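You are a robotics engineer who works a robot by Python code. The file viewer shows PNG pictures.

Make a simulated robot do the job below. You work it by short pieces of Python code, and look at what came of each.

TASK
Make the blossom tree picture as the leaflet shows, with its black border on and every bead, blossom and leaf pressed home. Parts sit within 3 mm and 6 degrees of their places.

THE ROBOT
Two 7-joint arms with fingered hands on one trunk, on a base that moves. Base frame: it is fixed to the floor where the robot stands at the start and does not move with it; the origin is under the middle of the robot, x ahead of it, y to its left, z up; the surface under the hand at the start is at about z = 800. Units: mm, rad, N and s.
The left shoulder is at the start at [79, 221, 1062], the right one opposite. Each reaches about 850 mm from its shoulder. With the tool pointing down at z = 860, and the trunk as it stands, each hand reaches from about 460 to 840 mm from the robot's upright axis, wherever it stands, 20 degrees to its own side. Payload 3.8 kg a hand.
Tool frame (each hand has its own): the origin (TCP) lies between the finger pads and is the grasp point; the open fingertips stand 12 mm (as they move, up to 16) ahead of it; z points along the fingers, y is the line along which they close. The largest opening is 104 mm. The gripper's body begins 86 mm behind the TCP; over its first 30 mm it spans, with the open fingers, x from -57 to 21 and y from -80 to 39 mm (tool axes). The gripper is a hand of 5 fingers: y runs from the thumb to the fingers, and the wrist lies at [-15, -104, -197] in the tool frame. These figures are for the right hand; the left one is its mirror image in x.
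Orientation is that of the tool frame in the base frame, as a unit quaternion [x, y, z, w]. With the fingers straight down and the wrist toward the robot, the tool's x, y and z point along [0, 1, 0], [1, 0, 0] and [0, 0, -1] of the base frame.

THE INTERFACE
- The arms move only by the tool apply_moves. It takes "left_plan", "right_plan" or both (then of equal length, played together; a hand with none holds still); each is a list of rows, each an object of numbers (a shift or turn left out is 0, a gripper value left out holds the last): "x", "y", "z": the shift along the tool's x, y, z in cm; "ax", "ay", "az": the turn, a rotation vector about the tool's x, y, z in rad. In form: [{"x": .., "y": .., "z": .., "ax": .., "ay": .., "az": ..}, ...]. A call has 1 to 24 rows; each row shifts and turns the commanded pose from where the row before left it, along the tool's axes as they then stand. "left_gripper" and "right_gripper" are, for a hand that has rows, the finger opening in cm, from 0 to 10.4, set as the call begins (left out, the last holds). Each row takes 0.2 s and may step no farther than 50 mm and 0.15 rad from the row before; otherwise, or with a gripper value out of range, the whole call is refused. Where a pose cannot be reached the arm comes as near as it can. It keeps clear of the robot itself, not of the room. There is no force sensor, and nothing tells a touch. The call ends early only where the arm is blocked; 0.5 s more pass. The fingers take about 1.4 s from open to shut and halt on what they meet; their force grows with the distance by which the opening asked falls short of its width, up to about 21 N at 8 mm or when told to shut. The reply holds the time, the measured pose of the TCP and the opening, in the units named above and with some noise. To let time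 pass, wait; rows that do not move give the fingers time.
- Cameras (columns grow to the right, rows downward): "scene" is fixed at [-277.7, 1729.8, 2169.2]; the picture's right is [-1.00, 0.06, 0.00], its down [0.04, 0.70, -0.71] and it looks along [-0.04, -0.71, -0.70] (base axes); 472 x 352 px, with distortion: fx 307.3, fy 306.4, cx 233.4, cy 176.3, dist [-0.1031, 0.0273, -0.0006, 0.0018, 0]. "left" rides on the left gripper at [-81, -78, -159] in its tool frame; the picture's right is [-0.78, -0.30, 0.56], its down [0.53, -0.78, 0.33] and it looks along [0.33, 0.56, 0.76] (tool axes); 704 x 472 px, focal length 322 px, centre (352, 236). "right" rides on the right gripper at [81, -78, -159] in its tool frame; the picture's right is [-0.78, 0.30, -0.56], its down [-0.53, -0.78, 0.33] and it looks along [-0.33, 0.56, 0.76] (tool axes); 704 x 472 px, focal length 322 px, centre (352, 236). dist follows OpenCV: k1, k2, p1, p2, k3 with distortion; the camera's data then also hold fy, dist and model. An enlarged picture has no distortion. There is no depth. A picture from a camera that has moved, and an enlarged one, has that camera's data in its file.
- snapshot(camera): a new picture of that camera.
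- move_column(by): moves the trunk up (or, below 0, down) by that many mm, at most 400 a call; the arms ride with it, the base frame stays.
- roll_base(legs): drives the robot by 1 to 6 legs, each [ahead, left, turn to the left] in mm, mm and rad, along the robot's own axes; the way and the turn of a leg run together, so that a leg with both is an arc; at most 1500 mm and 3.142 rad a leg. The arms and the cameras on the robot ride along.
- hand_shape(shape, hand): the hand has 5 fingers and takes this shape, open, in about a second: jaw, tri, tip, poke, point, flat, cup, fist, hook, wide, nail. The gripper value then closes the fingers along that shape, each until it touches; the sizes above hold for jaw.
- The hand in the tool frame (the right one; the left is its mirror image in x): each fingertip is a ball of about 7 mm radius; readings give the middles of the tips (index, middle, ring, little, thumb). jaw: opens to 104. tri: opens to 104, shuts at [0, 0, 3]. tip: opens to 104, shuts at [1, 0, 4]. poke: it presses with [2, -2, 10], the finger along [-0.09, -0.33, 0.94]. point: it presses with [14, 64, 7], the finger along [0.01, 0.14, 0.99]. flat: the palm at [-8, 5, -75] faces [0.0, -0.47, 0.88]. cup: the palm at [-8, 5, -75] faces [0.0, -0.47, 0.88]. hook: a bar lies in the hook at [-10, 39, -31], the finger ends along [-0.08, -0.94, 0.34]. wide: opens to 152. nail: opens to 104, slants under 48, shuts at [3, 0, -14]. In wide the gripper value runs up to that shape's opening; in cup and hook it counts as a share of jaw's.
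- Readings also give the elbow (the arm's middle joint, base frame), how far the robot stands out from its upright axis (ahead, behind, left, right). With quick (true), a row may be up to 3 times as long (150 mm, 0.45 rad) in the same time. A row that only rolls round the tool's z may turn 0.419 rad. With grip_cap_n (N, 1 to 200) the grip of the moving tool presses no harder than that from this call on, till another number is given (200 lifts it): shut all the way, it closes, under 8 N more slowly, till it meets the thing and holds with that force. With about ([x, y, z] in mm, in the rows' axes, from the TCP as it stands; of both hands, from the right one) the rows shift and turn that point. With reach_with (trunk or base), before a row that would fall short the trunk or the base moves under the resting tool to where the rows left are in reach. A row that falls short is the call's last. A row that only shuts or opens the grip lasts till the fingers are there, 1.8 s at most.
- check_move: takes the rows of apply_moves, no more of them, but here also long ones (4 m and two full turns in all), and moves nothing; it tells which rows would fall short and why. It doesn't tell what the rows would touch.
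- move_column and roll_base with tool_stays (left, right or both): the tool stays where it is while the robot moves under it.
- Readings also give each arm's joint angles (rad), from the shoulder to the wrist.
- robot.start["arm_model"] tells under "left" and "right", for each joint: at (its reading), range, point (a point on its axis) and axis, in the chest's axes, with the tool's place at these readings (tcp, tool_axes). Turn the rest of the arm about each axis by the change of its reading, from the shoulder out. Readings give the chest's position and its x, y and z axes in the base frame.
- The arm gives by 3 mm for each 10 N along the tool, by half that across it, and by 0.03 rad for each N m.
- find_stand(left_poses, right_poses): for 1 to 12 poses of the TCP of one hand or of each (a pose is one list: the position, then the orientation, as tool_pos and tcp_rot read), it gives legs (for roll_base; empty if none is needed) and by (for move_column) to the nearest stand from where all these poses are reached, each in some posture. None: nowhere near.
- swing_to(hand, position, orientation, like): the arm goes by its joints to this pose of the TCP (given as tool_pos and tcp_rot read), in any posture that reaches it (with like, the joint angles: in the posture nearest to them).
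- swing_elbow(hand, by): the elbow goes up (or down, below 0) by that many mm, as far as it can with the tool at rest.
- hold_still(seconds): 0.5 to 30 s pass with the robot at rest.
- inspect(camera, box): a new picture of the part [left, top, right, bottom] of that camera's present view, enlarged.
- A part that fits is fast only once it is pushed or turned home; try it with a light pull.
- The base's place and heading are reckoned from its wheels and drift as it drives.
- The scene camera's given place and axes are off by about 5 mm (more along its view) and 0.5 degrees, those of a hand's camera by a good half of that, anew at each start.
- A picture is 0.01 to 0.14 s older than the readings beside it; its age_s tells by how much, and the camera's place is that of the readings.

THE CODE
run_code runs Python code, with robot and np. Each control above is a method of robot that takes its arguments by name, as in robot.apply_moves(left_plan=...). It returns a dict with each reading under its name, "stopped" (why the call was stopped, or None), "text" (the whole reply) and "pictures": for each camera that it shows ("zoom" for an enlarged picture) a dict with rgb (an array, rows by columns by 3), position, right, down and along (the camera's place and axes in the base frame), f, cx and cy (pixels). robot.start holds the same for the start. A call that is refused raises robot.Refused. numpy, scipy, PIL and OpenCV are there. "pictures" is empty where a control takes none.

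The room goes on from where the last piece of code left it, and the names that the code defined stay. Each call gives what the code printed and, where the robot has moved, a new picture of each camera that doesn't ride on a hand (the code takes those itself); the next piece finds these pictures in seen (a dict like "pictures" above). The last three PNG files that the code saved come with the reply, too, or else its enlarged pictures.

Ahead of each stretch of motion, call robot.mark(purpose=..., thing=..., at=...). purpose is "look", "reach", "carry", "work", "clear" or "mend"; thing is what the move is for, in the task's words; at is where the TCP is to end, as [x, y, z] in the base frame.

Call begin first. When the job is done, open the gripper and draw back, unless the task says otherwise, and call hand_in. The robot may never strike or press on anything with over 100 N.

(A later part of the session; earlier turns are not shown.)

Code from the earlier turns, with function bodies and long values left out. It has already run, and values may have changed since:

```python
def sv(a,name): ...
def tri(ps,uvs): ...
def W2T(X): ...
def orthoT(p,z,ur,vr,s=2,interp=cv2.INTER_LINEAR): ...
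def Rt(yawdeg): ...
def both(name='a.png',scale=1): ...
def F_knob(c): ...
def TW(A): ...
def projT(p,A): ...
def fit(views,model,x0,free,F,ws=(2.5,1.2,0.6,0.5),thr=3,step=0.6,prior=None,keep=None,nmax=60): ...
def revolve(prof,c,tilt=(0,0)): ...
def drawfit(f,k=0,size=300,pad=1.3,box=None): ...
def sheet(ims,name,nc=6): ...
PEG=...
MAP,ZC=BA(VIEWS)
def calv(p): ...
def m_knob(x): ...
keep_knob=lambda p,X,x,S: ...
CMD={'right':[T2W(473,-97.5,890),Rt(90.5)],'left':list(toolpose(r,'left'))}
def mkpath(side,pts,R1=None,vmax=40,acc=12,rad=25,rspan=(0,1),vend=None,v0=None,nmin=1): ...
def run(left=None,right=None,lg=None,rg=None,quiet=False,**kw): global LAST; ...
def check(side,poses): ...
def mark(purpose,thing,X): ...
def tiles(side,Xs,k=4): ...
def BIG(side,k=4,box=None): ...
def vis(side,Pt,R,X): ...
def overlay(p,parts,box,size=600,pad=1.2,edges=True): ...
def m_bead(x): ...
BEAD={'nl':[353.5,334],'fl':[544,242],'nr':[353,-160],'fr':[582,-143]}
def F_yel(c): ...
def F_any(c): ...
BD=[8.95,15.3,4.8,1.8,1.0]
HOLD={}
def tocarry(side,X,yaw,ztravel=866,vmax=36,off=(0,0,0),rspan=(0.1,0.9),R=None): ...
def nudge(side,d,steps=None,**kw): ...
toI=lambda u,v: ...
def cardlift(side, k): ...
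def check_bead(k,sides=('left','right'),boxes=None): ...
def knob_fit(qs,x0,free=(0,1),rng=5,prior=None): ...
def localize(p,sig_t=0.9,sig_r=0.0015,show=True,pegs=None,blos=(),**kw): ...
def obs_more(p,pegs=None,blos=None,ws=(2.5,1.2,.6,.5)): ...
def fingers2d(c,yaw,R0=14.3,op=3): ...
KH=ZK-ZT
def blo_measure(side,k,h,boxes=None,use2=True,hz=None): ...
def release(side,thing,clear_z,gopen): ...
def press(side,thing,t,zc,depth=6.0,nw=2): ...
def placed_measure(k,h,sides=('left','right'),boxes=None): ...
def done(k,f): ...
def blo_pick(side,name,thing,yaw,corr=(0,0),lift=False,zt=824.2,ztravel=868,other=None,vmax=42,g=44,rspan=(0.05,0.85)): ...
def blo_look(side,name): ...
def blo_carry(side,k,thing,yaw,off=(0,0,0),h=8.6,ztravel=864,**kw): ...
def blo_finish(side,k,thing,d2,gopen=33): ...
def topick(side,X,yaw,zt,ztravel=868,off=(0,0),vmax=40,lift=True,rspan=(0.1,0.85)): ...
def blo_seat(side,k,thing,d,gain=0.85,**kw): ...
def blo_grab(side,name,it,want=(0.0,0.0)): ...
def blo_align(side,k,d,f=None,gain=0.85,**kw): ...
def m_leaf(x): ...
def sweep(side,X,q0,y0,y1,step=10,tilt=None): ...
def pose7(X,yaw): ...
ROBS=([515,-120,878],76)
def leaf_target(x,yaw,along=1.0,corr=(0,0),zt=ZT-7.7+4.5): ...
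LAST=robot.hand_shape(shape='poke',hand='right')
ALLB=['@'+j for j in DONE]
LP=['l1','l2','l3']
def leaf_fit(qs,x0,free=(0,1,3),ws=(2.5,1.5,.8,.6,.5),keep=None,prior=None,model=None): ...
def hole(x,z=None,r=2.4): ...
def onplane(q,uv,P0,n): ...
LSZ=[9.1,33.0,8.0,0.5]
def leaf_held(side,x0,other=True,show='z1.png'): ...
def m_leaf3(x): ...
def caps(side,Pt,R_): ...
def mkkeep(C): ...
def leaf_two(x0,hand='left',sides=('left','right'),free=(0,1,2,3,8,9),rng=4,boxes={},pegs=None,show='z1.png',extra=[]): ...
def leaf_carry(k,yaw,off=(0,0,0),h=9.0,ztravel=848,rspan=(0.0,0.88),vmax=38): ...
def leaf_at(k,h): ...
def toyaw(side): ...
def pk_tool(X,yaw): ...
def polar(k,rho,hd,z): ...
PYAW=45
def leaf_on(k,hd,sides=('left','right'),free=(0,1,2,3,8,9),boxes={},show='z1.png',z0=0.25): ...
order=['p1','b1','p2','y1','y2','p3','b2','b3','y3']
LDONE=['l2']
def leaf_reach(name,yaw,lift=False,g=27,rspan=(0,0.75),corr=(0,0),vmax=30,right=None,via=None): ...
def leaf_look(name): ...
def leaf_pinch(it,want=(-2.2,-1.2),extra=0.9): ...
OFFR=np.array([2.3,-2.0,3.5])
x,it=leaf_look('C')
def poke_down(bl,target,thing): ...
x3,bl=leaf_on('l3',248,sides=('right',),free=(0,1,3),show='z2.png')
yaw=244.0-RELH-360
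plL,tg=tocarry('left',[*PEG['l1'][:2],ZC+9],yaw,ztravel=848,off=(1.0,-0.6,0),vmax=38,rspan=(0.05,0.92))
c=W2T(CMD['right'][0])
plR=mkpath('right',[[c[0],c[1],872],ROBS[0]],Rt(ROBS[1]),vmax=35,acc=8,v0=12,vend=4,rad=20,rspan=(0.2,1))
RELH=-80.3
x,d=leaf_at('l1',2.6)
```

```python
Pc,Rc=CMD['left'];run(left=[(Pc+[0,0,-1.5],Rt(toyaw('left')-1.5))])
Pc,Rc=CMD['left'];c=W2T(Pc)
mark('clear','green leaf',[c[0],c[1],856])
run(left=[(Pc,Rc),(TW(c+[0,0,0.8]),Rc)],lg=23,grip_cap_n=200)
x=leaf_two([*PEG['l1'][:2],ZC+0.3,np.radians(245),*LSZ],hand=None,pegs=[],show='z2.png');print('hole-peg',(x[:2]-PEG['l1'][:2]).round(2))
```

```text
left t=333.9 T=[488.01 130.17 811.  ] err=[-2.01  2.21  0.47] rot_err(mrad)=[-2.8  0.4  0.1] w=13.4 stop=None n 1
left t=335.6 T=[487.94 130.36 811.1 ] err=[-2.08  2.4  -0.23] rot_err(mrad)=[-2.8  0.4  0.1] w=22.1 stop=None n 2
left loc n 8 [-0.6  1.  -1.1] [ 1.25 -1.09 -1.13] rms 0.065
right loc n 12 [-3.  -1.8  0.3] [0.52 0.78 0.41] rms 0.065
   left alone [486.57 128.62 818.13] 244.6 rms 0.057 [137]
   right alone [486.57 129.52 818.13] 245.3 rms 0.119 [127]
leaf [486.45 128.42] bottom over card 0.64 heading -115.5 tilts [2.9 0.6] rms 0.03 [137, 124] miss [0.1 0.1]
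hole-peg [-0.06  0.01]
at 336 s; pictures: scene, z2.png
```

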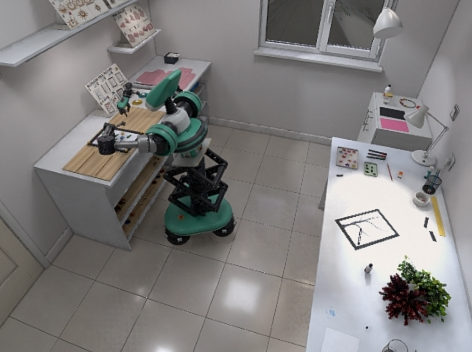

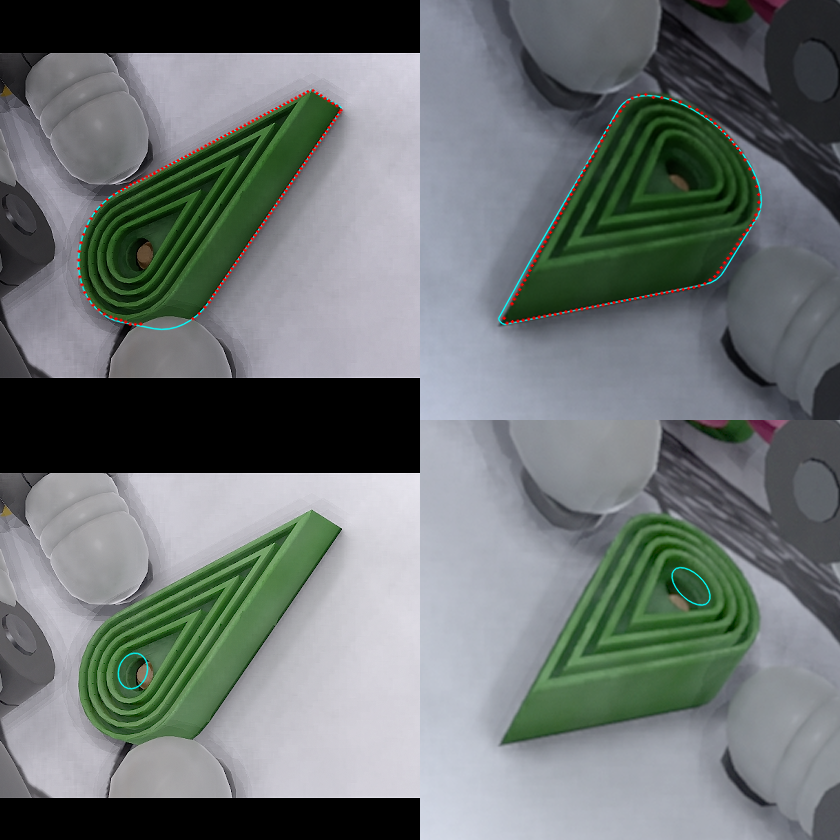

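```python
LP.remove('l1');LDONE.append('l1')
c=W2T(CMD['left'][0]);LOBS=([490,315,905],-72)
print([vis('left',LOBS[0],Rt(LOBS[1]),[*PEG[k][:2],ZC+10]) for k in order+LDONE])
plL=mkpath('left',[[c[0],c[1],858],LOBS[0]],Rt(LOBS[1]),vmax=32,acc=7,v0=7,vend=5,rad=20,rspan=(0.16,1))
tr=polar('l1',1.0,245,ZC+21)+OFFR
plR=mkpath('right',[[tr[0],tr[1],868],tr],Rt(PYAW),vmax=34,acc=8,v0=8,vend=3,rad=22,rspan=(0,0.85))
plR=[tuple(CMD['right'])]*3+plR
print([ (round(W2T(a[0])[1]),round(W2T(b[0])[1])) for a,b in zip(plL+[plL[-1]]*9,plR)],check('left',plL)[0])
mark('reach','green leaf',tr)
run(left=plL,right=plR)
x1,bl=leaf_on('l1',245,free=(0,1,2,3),boxes={'left':(250,0,704,300)})
pre={k:[tiles('left',[[*PEG[k][:2],ZC+8]],6)[0] for _ in range(3)] for k in ('l1','p2')}
both()
```

```text
[(-10.874629480326902, np.float64(385.6494160414577)), (18.038187721199282, np.float64(353.57171658761445)), (62.352172282663865, np.float64(319.11848882494877)), (22.148205534642884, np.float64(403.54435696285924)), (51.30103485276313, np.float64(375.40212874291296)), (63.949625052519394, np.float64(412.5790585326226)), (65.04681943764355, np.float64(453.4869363049829)), (np.float64(78.47708993529099), np.float64(369.8198077835918)), (np.float64(59.65496451520164), np.float64(411.1601574655244)), (91.36299940074687, np.float64(389.5511959880128)), (np.float64(44.838467160571724), np.float64(384.98507568805746)), (86.07974898208165, np.float64(348.57494508950947))]
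[(128, -120), (128, -120), (130, -120), (149, -112), (177, -97), (205, -74), (233, -43), (261, -11), (284, 22), (300, 54), (311, 87), (315, 113), (315, 125), (315, 126), (315, 126)] every row is in reach
left t=339.1 T=[488.86 315.97 904.9 ] err=[-1.14  0.97 -0.1 ] rot_err(mrad)=[ 0.6 -1.9  3.5] w=22.1 stop=None n 15
right t=339.1 T=[488.27 126.35 841.8 ] err=[-0.11  0.84 -0.53] rot_err(mrad)=[-3.9  0.9  1.5] w=0.2 stop=None n 15
left loc n 15 [-0.1  0.8  0.1] [ 0.5  -1.43 -0.3 ] rms 0.057
right loc n 11 [-2.4  0.8  2.2] [ 0.09  1.47 -0.94] rms 0.045
ball [486.47 127.13 838.99] over card 21.15 rho 1.28 at -91.6 true-cmd [ 0.28 -0.7  -0.14]
l1 hole-peg [-0.01  0.09] bottom 0.25 heading 245.0 (want 245.3) tilts [0. 0.] rms 0.091 [120, 123] inl 0.7
at 339 s; pictures: scene, z1.png, a.png
```

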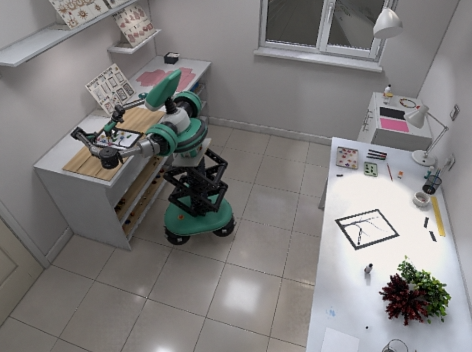

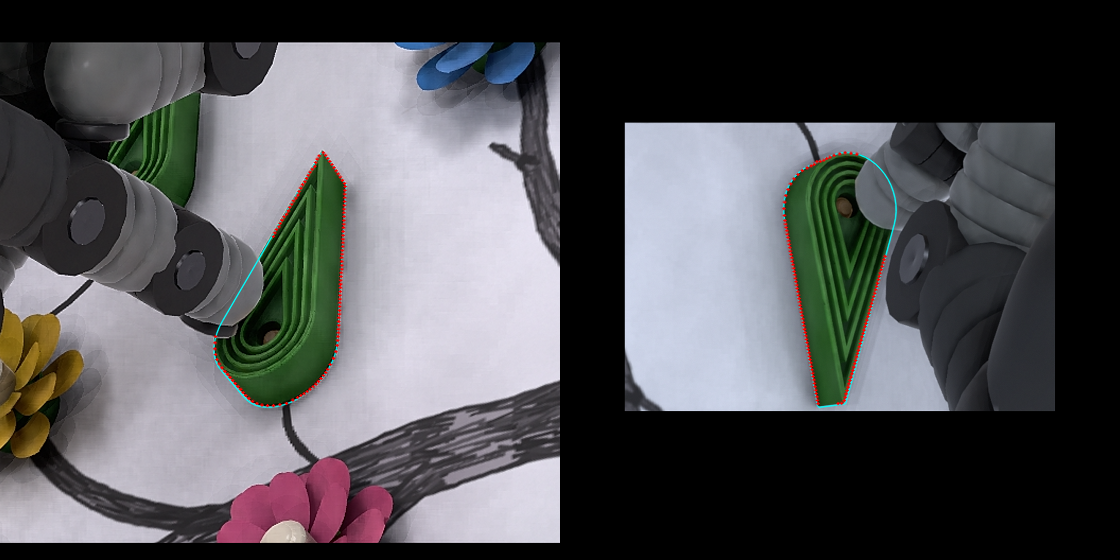

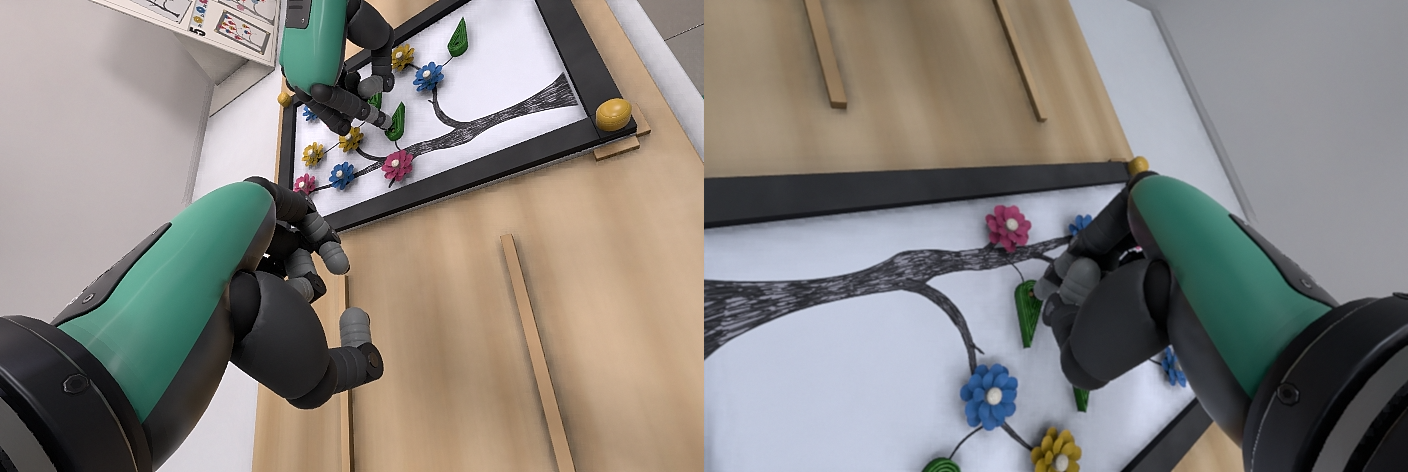

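```python
poke_down(bl,polar('l1',1.5,245,ZC+8.4),'green leaf')
x1,bl=leaf_on('l1',245,free=(0,1,2,3),boxes={'left':(250,0,704,300)},show='z2.png')
c=W2T(CMD['right'][0]);RFIN=([520,-95,900],70)
print([np.round(vis('right',RFIN[0],Rt(RFIN[1]),[*PEG[k][:2],ZC+10])) for k in order+LDONE])
mark('clear','green leaf',RFIN[0])
run(right=mkpath('right',[[c[0],c[1],876],RFIN[0]],Rt(RFIN[1]),vmax=35,acc=8,v0=12,vend=4,rad=20,rspan=(0.2,1)))
post={k:[tiles('left',[[*PEG[k][:2],ZC+8]],6)[0] for _ in range(3)] for k in ('l1','p2')}
both()
```

```text
right t=340.4 T=[488.32 127.42 836.4 ] err=[0.54 2.   6.82] rot_err(mrad)=[  7.9 -10.   -1.9] w=0.2 stop=None n 4
[[1.9, -0.8, 3.3], [-9.7, -3.3, -46.2], [-25.2, -7.6, -55.6], [-36.8, -9.6, -61.1], [5.6, -3.2, -41.3]]
left loc n 14 [ 1.2 -0.8  0.7] [ 1.97 -0.95 -0.82] rms 0.063
right loc n 10 [-0.7  1.8  0.7] [ 0.28  1.15 -0.71] rms 0.053
ball [486.1  128.86 833.73] over card 15.9 rho 0.6 at 131.8 true-cmd [0.47 1.07 7.36]
l1 hole-peg [ 0.16 -0.26] bottom 0.3 heading 245.2 (want 245.3) tilts [0. 0.] rms 0.08 [120, 97] inl 0.58
[array([ 63., 416.]), array([ 91., 400.]), array([ 51., 396.]), array([ 43., 382.]), array([ 86., 364.]), array([ 47., 343.]), array([ -2., 340.]), array([ 93., 324.]), array([115., 296.]), array([ 93., 332.]), array([ 96., 307.]), array([ 83., 361.])]
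right t=343.1 T=[520.39 -93.79 900.4 ] err=[0.39 1.21 0.4 ] rot_err(mrad)=[-0.  -4.  -0.1] w=0.2 stop=None n 11
at 343 s; pictures: scene, z2.png, a.png
```

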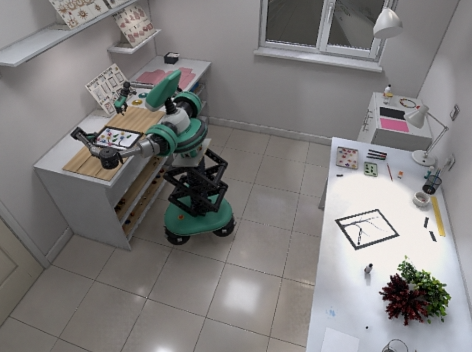

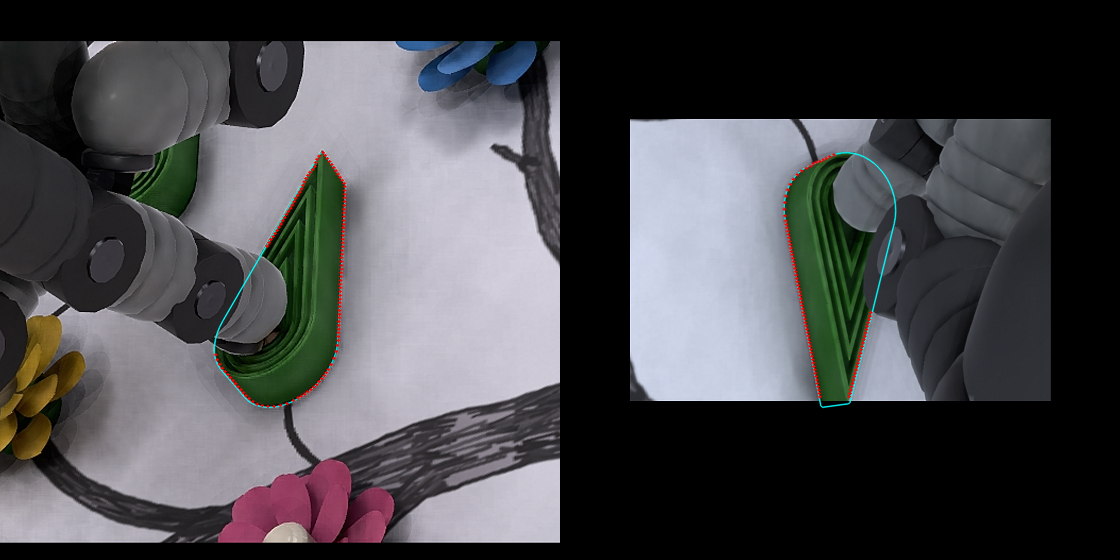

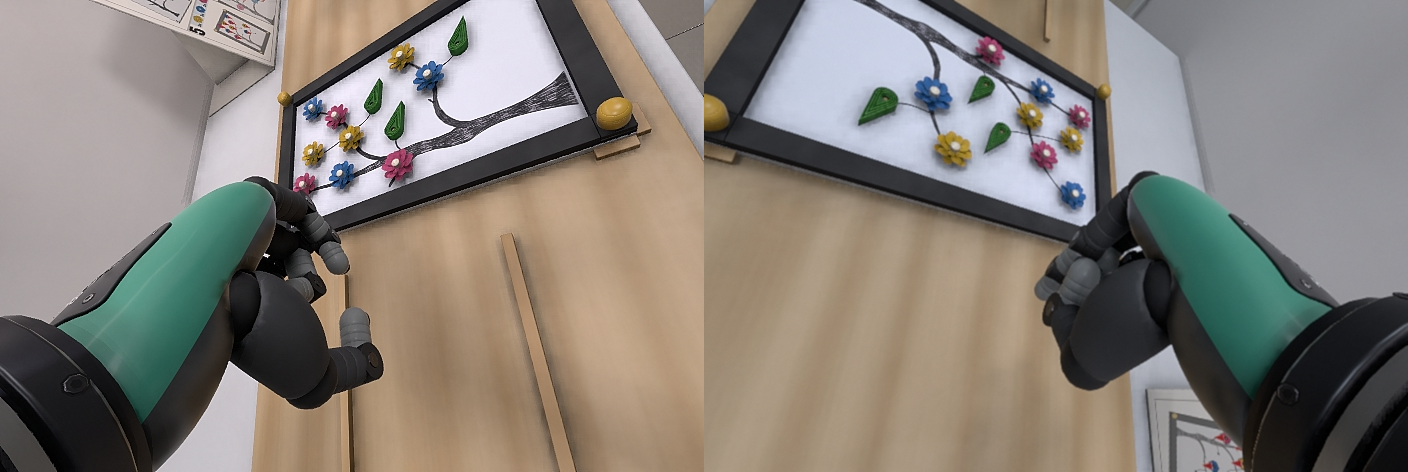

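```python
BFl=BIG('left',6,(250,0,704,260));localize(BFl,pegs=[],blos=ALLB)
BFr=BIG('right',6,(0,0,440,270));localize(BFr,pegs=[],blos=ALLB)
print(list(BFl['obs']),list(BFr['obs']))
ims=[];FIN={}
def zq(s,X,B):
    z=tiles(s,[X],6)[0];z['dv']=B['dv'];return calv(z)
for k in order:
    X=np.array([*PEG[k][:2],ZC+KH+0.25]);qs=[zq('left',X-[0,0,5],BFl),zq('right',X-[0,0,5],BFr)]
    fs=[knob_fit([q],X,rng=1.5) for q in qs]
    X3,miss=tri(qs,[projT(q,f_['x'][:3]) for q,f_ in zip(qs,fs)])
    f=fit(qs,m_knob,[*W2T(X3),4],[0,1,2],F_knob,ws=(.7,.5),keep=keep_knob,thr=5,step=0.3);x=f['x'];FIN[k]=x
    print(k,'part-peg',(x[:2]-PEG[k][:2]).round(2),'bottom',(x[2]-KH-ZC).round(2),'rms',round(f['rms'],3),f['n'],'miss',np.round(miss[0],2))
    ims+=[overlay(qq,m_knob(x),revolve([(17,-KH),(17,0)],x[:3]),260,1.0) for qq in qs]
for k in LDONE:
    qs=[zq('left',polar(k,10,245,ZC+4),BFl),zq('right',polar(k,10,245,ZC+4),BFr)]
    f=leaf_fit(qs,[*PEG[k][:2],ZC+0.25,np.radians(246),9.0,33.3,8,0.3],free=(0,1,2,3,4,5),ws=(1.5,1,.6,.5));x=f['x'];FIN[k]=x
    print(k,'hole-peg',(x[:2]-PEG[k][:2]).round(2),'bottom',(x[2]-ZC).round(2),'heading',np.degrees(x[3]).round(1),x[4:6].round(2),round(f['rms'],3),f['n'])
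    ims+=[drawfit(f,j,260,1.2) for j in range(2)]
sheet(ims,'z1.png',6)
```

```text
left loc n 17 [ 0.9  0.2 -0.7] [ 0.55 -1.42  0.25] rms 0.056
right loc n 15 [-2.5 -2.2 -1.1] [ 0.55 -1.01 -0.45] rms 0.037
['c3', 'c4', 'c5', 'c9', 'c10', 'c11', 'c12', 'c13', 'k@p1', 'k@y1', 'k@b1', 'k@b3', 'k@y2', 'k@p2', 'k@y3', 'k@p3', 'k@b2'] ['c4', 'c9', 'c10', 'c11', 'c12', 'c13', 'k@p1', 'k@y1', 'k@b1', 'k@b3', 'k@y2', 'k@p2', 'k@y3', 'k@p3', 'k@b2']
p1 part-peg [ 0.04 -0.07] bottom 0.21 rms 0.047 [38, 40] miss 0.02
b1 part-peg [0.04 0.1 ] bottom 0.23 rms 0.057 [35, 38] miss 0.01
p2 part-peg [0.03 0.13] bottom 0.22 rms 0.05 [34, 44] miss 0.02
y1 part-peg [ 0.01 -0.03] bottom 0.2 rms 0.059 [38, 38] miss 0.04
y2 part-peg [0.06 0.05] bottom 0.17 rms 0.041 [39, 37] miss 0.0
p3 part-peg [0.07 0.05] bottom 0.18 rms 0.048 [38, 35] miss 0.01
b2 part-peg [ 0.02 -0.06] bottom 0.23 rms 0.053 [40, 34] miss 0.01
b3 part-peg [ 0.01 -0.04] bottom 0.2 rms 0.041 [42, 40] miss 0.01
y3 part-peg [-0.03  0.05] bottom 0.19 rms 0.056 [44, 34] miss 0.0
l2 hole-peg [-0.09 -0.01] bottom 0.68 heading 245.5 [ 8.89 32.67] 0.077 [146, 131]
l3 hole-peg [-0.1   0.17] bottom 0.6 heading 248.5 [ 8.97 32.73] 0.032 [145, 148]
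l1 hole-peg [-0.02  0.06] bottom 0.6 heading 245.2 [ 8.89 32.91] 0.073 [145, 131]
at 343 s; pictures: z1.png
```

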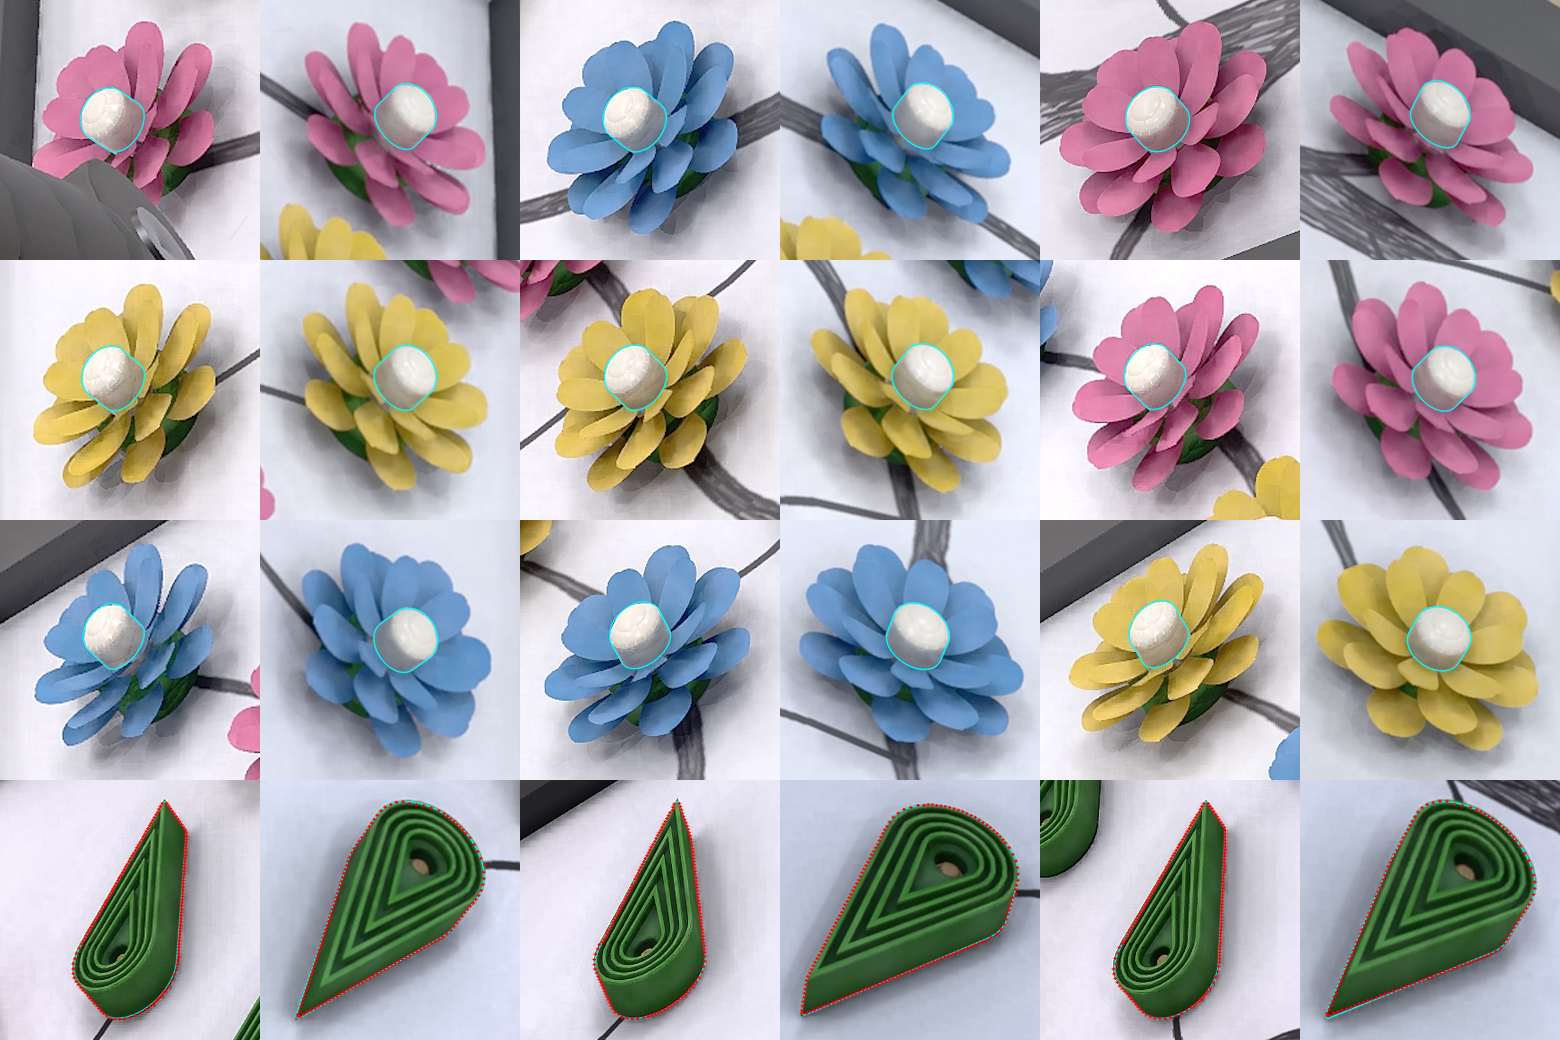

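```python
for k in LDONE:
    qs=[zq('left',polar(k,10,245,ZC+4),BFl),zq('right',polar(k,10,245,ZC+4),BFr)]
    for fr,x0 in (((0,1,2,3),LSZ),((0,1,2,3,4,5,6),[8.9,32.8,8,0.3])):
        f=leaf_fit(qs,[*PEG[k][:2],ZC+0.4,np.radians(246),*x0],free=fr,ws=(1.5,1,.6,.5));x=f['x']
        print(k,(x[:2]-PEG[k][:2]).round(2),'bottom',(x[2]-ZC).round(2),np.degrees(x[3]).round(1),x[4:7].round(2),round(f['rms'],3))
a0=np.mean([p['rgb'].astype(np.float32) for p in pre['l1']],0);a1=np.mean([p['rgb'].astype(np.float32) for p in post['l1']],0)
sv(np.hstack([a0,a1]).astype(np.uint8),'z1.png')
# top-down mosaic from both cameras
oL=orthoT(calv(BFl),ZC+7,(305,665),(-35,238),2.4);oR=orthoT(calv(BFr),ZC+7,(305,665),(-35,238),2.4)
sv(np.hstack([oL,oR]),'z2.png')
print(BEAD,BD)
```

```text
l2 [-0.   -0.05] bottom 0.43 246.0 [ 9.1 33.   8. ] 0.085
l2 [-0.09 -0.06] bottom 0.22 245.5 [ 8.82 31.72  8.62] 0.044
l3 [-0.11  0.16] bottom 0.52 249.0 [ 9.1 33.   8. ] 0.111
l3 [-0.1   0.06] bottom 0.43 248.3 [ 8.92 32.37  8.37] 0.031
l1 [0.07 0.  ] bottom 0.46 245.3 [ 9.1 33.   8. ] 0.117
l1 [-0.02  0.01] bottom 0.4 245.0 [ 8.84 32.59  8.34] 0.05
{'nl': [np.float64(354.4003742159576), np.float64(334.5019152450156)], 'fl': [np.float64(544.6364115322216), np.float64(243.38037777200978)], 'nr': [np.float64(354.2086841227967), np.float64(-161.0815944137044)], 'fr': [np.float64(584.9083761139698), np.float64(-144.12573403245884)]} [8.95, 15.3, 4.8, 1.8, 1.0]
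at 343 s; pictures: z1.png, z2.png
```

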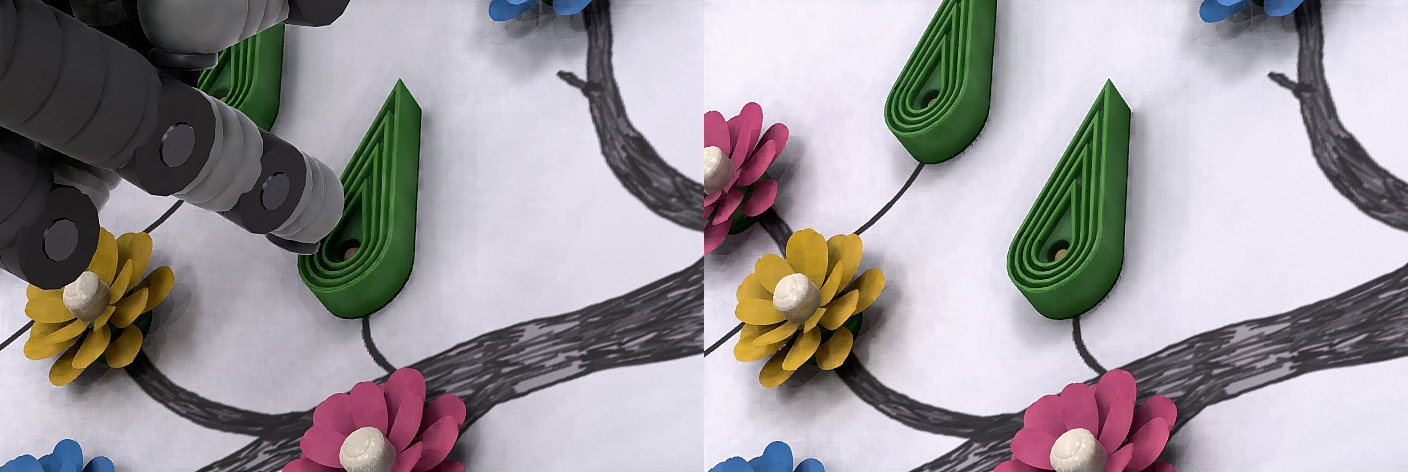

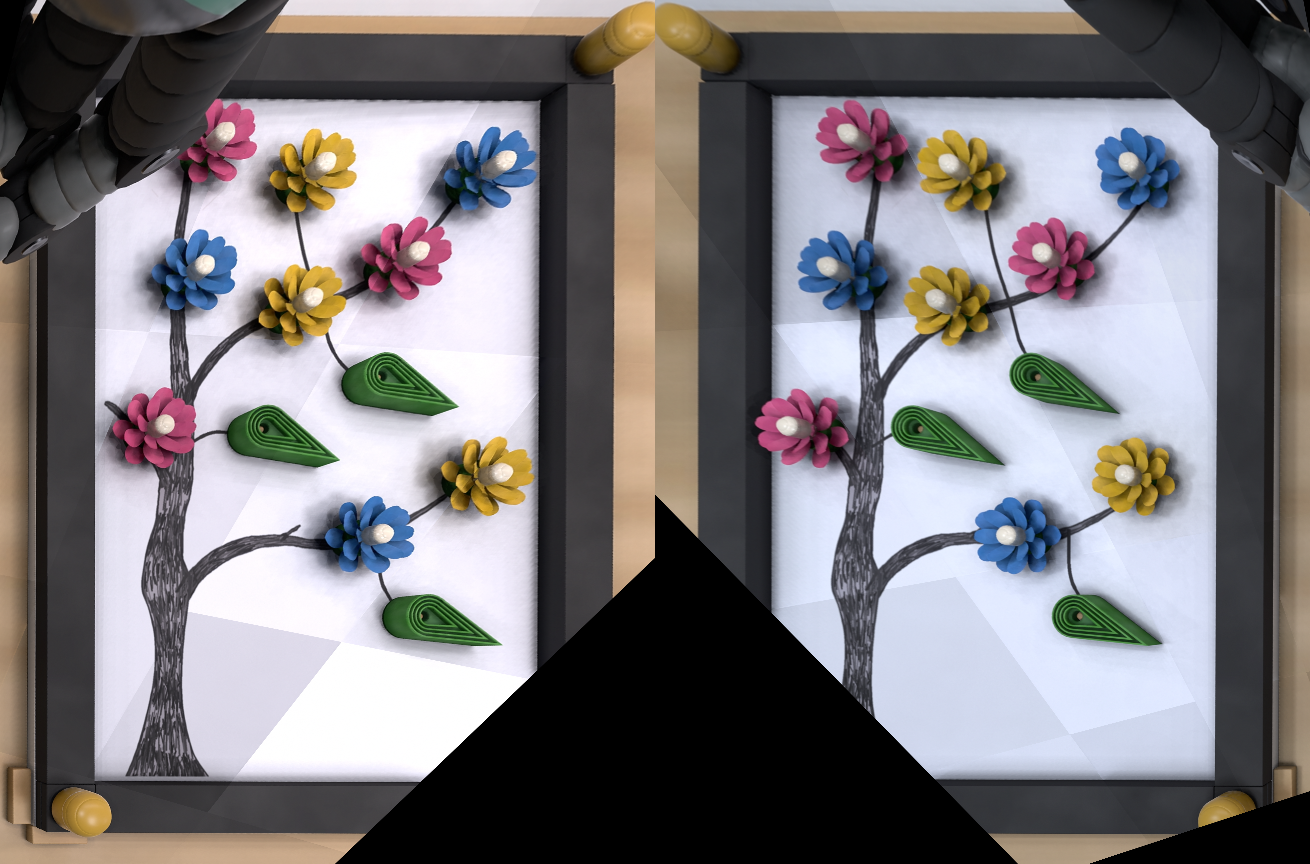

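```python
ims=[]
for k,s,B in (('NL','left',BFl),('FR','left',BFl),('FL','right',BFr),('NR','right',BFr)):
    q=zq(s,np.array([*PEG[k][:2],ZC+10]),B)
    x=[*PEG[k][:2],ZC+8.9,0,0,*BD]
    try:
        f=fit([q],m_bead,x,[0,1],F_any,ws=(1.0,.6,.5,.4));print(k,(f['x'][:2]-PEG[k][:2]).round(2),round(f['rms'],3),f['n'])
    except Exception as e: print(k,e)
    ims.append((255*(q['rgb']/255.)**0.7).astype(np.uint8))
sheet(ims,'z1.png',2)
```

```text
NL [0.08 0.08] 0.07 [92]
FR [-0.25  0.3 ] 0.114 [80]
FL [-0.14 -0.34] 0.169 [81]
NR [-0.02  0.08] 0.033 [53]
at 343 s; pictures: z1.png
```

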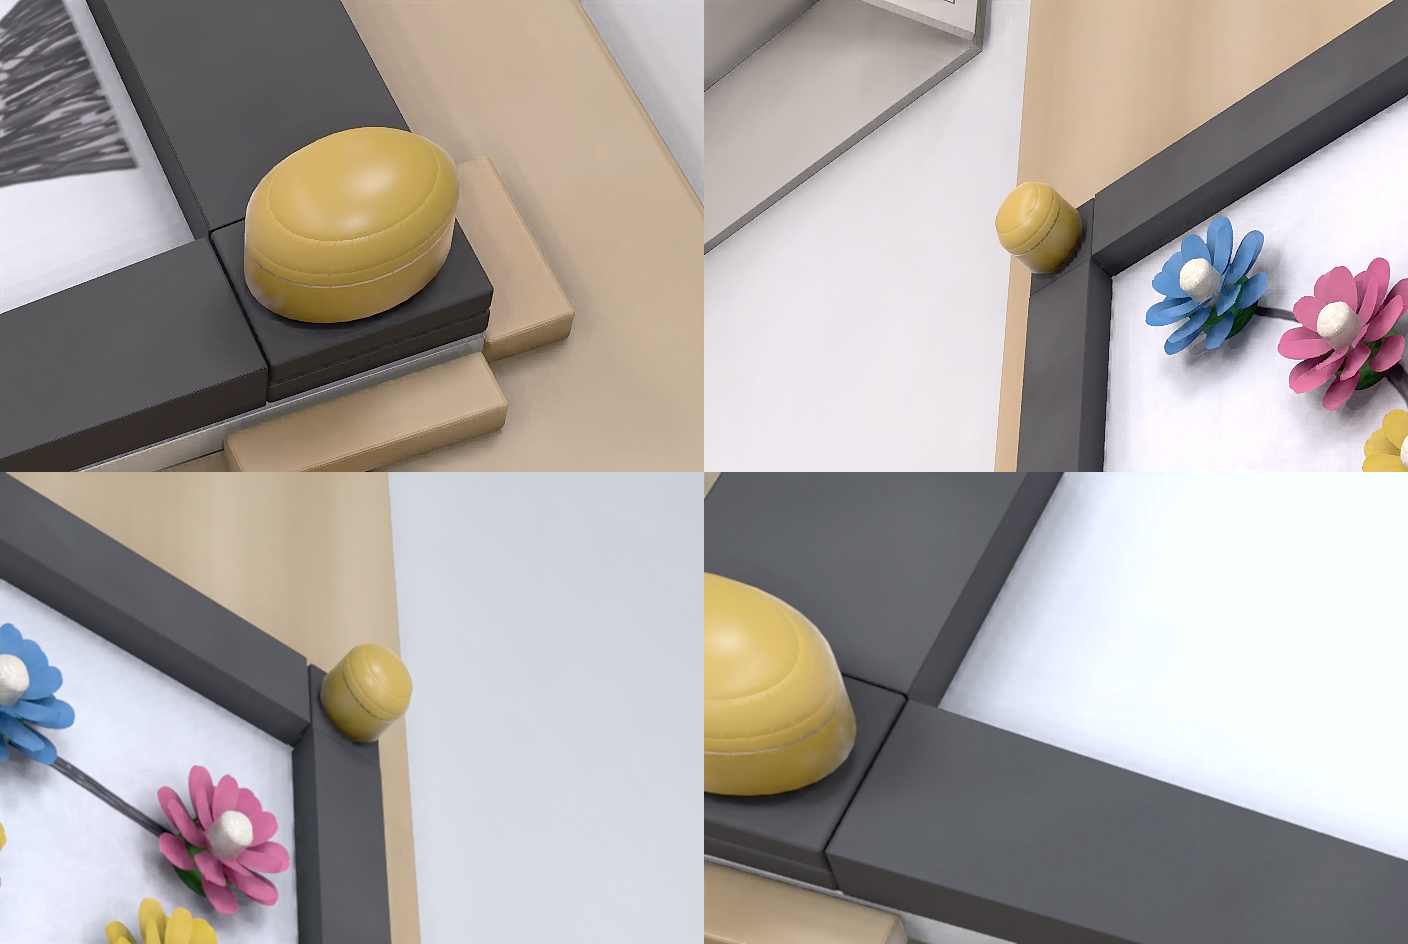

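```python
tl=[470,345,960];tr=[490,-135,960]
plL=mkpath('left',[tl],None,vmax=25,acc=8);plR=mkpath('right',[tr],None,vmax=25,acc=8)
print(check('left',plL)[0],check('right',plR)[0])
mark('clear','blossom tree picture',tr)
run(left=plL,right=plR,lg=90)
LAST=robot.hand_shape(shape='jaw',hand='right');print(LAST['left_width'],LAST['right_width'])
both()
```

```text
every row is in reach every row is in reach
left t=344.7 T=[469.18 346.11 960.2 ] err=[-0.82  1.11  0.2 ] rot_err(mrad)=[ 0.6 -1.9  3.5] w=92.1 stop=None n 6
right t=344.7 T=[ 490.62 -134.5   957.9 ] err=[ 0.62  0.5  -2.1 ] rot_err(mrad)=[-0.  -4.   1.8] w=0.2 stop=None n 6
92.1 95.2
at 346 s; pictures: scene, a.png
```

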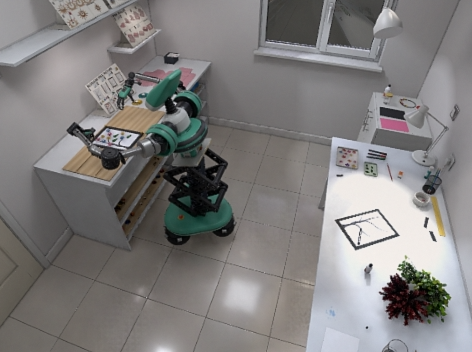

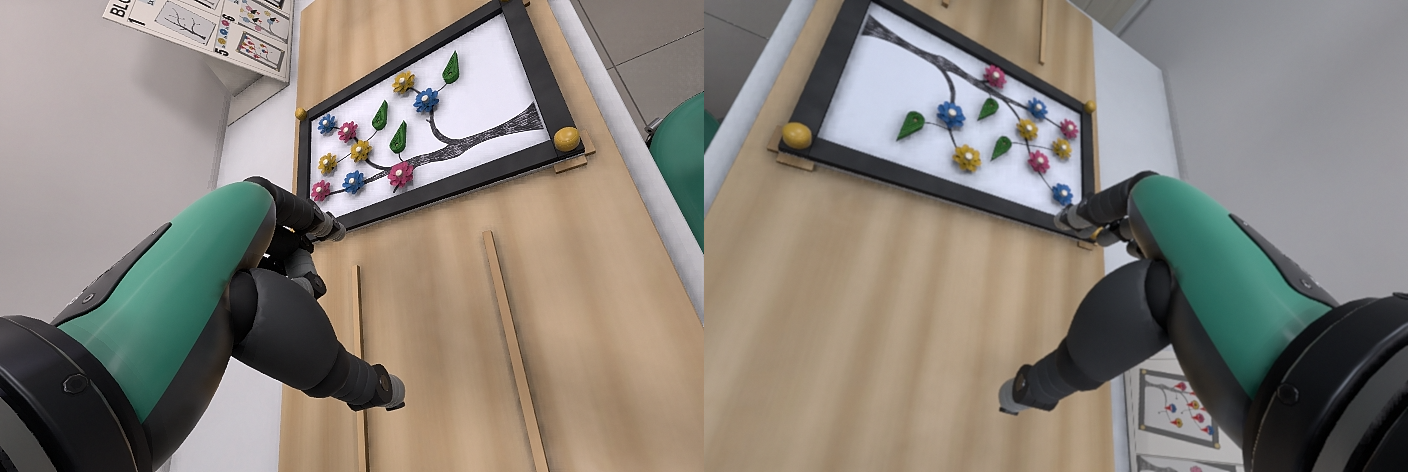

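Request:
hand_in()

```text
Handed in.
```

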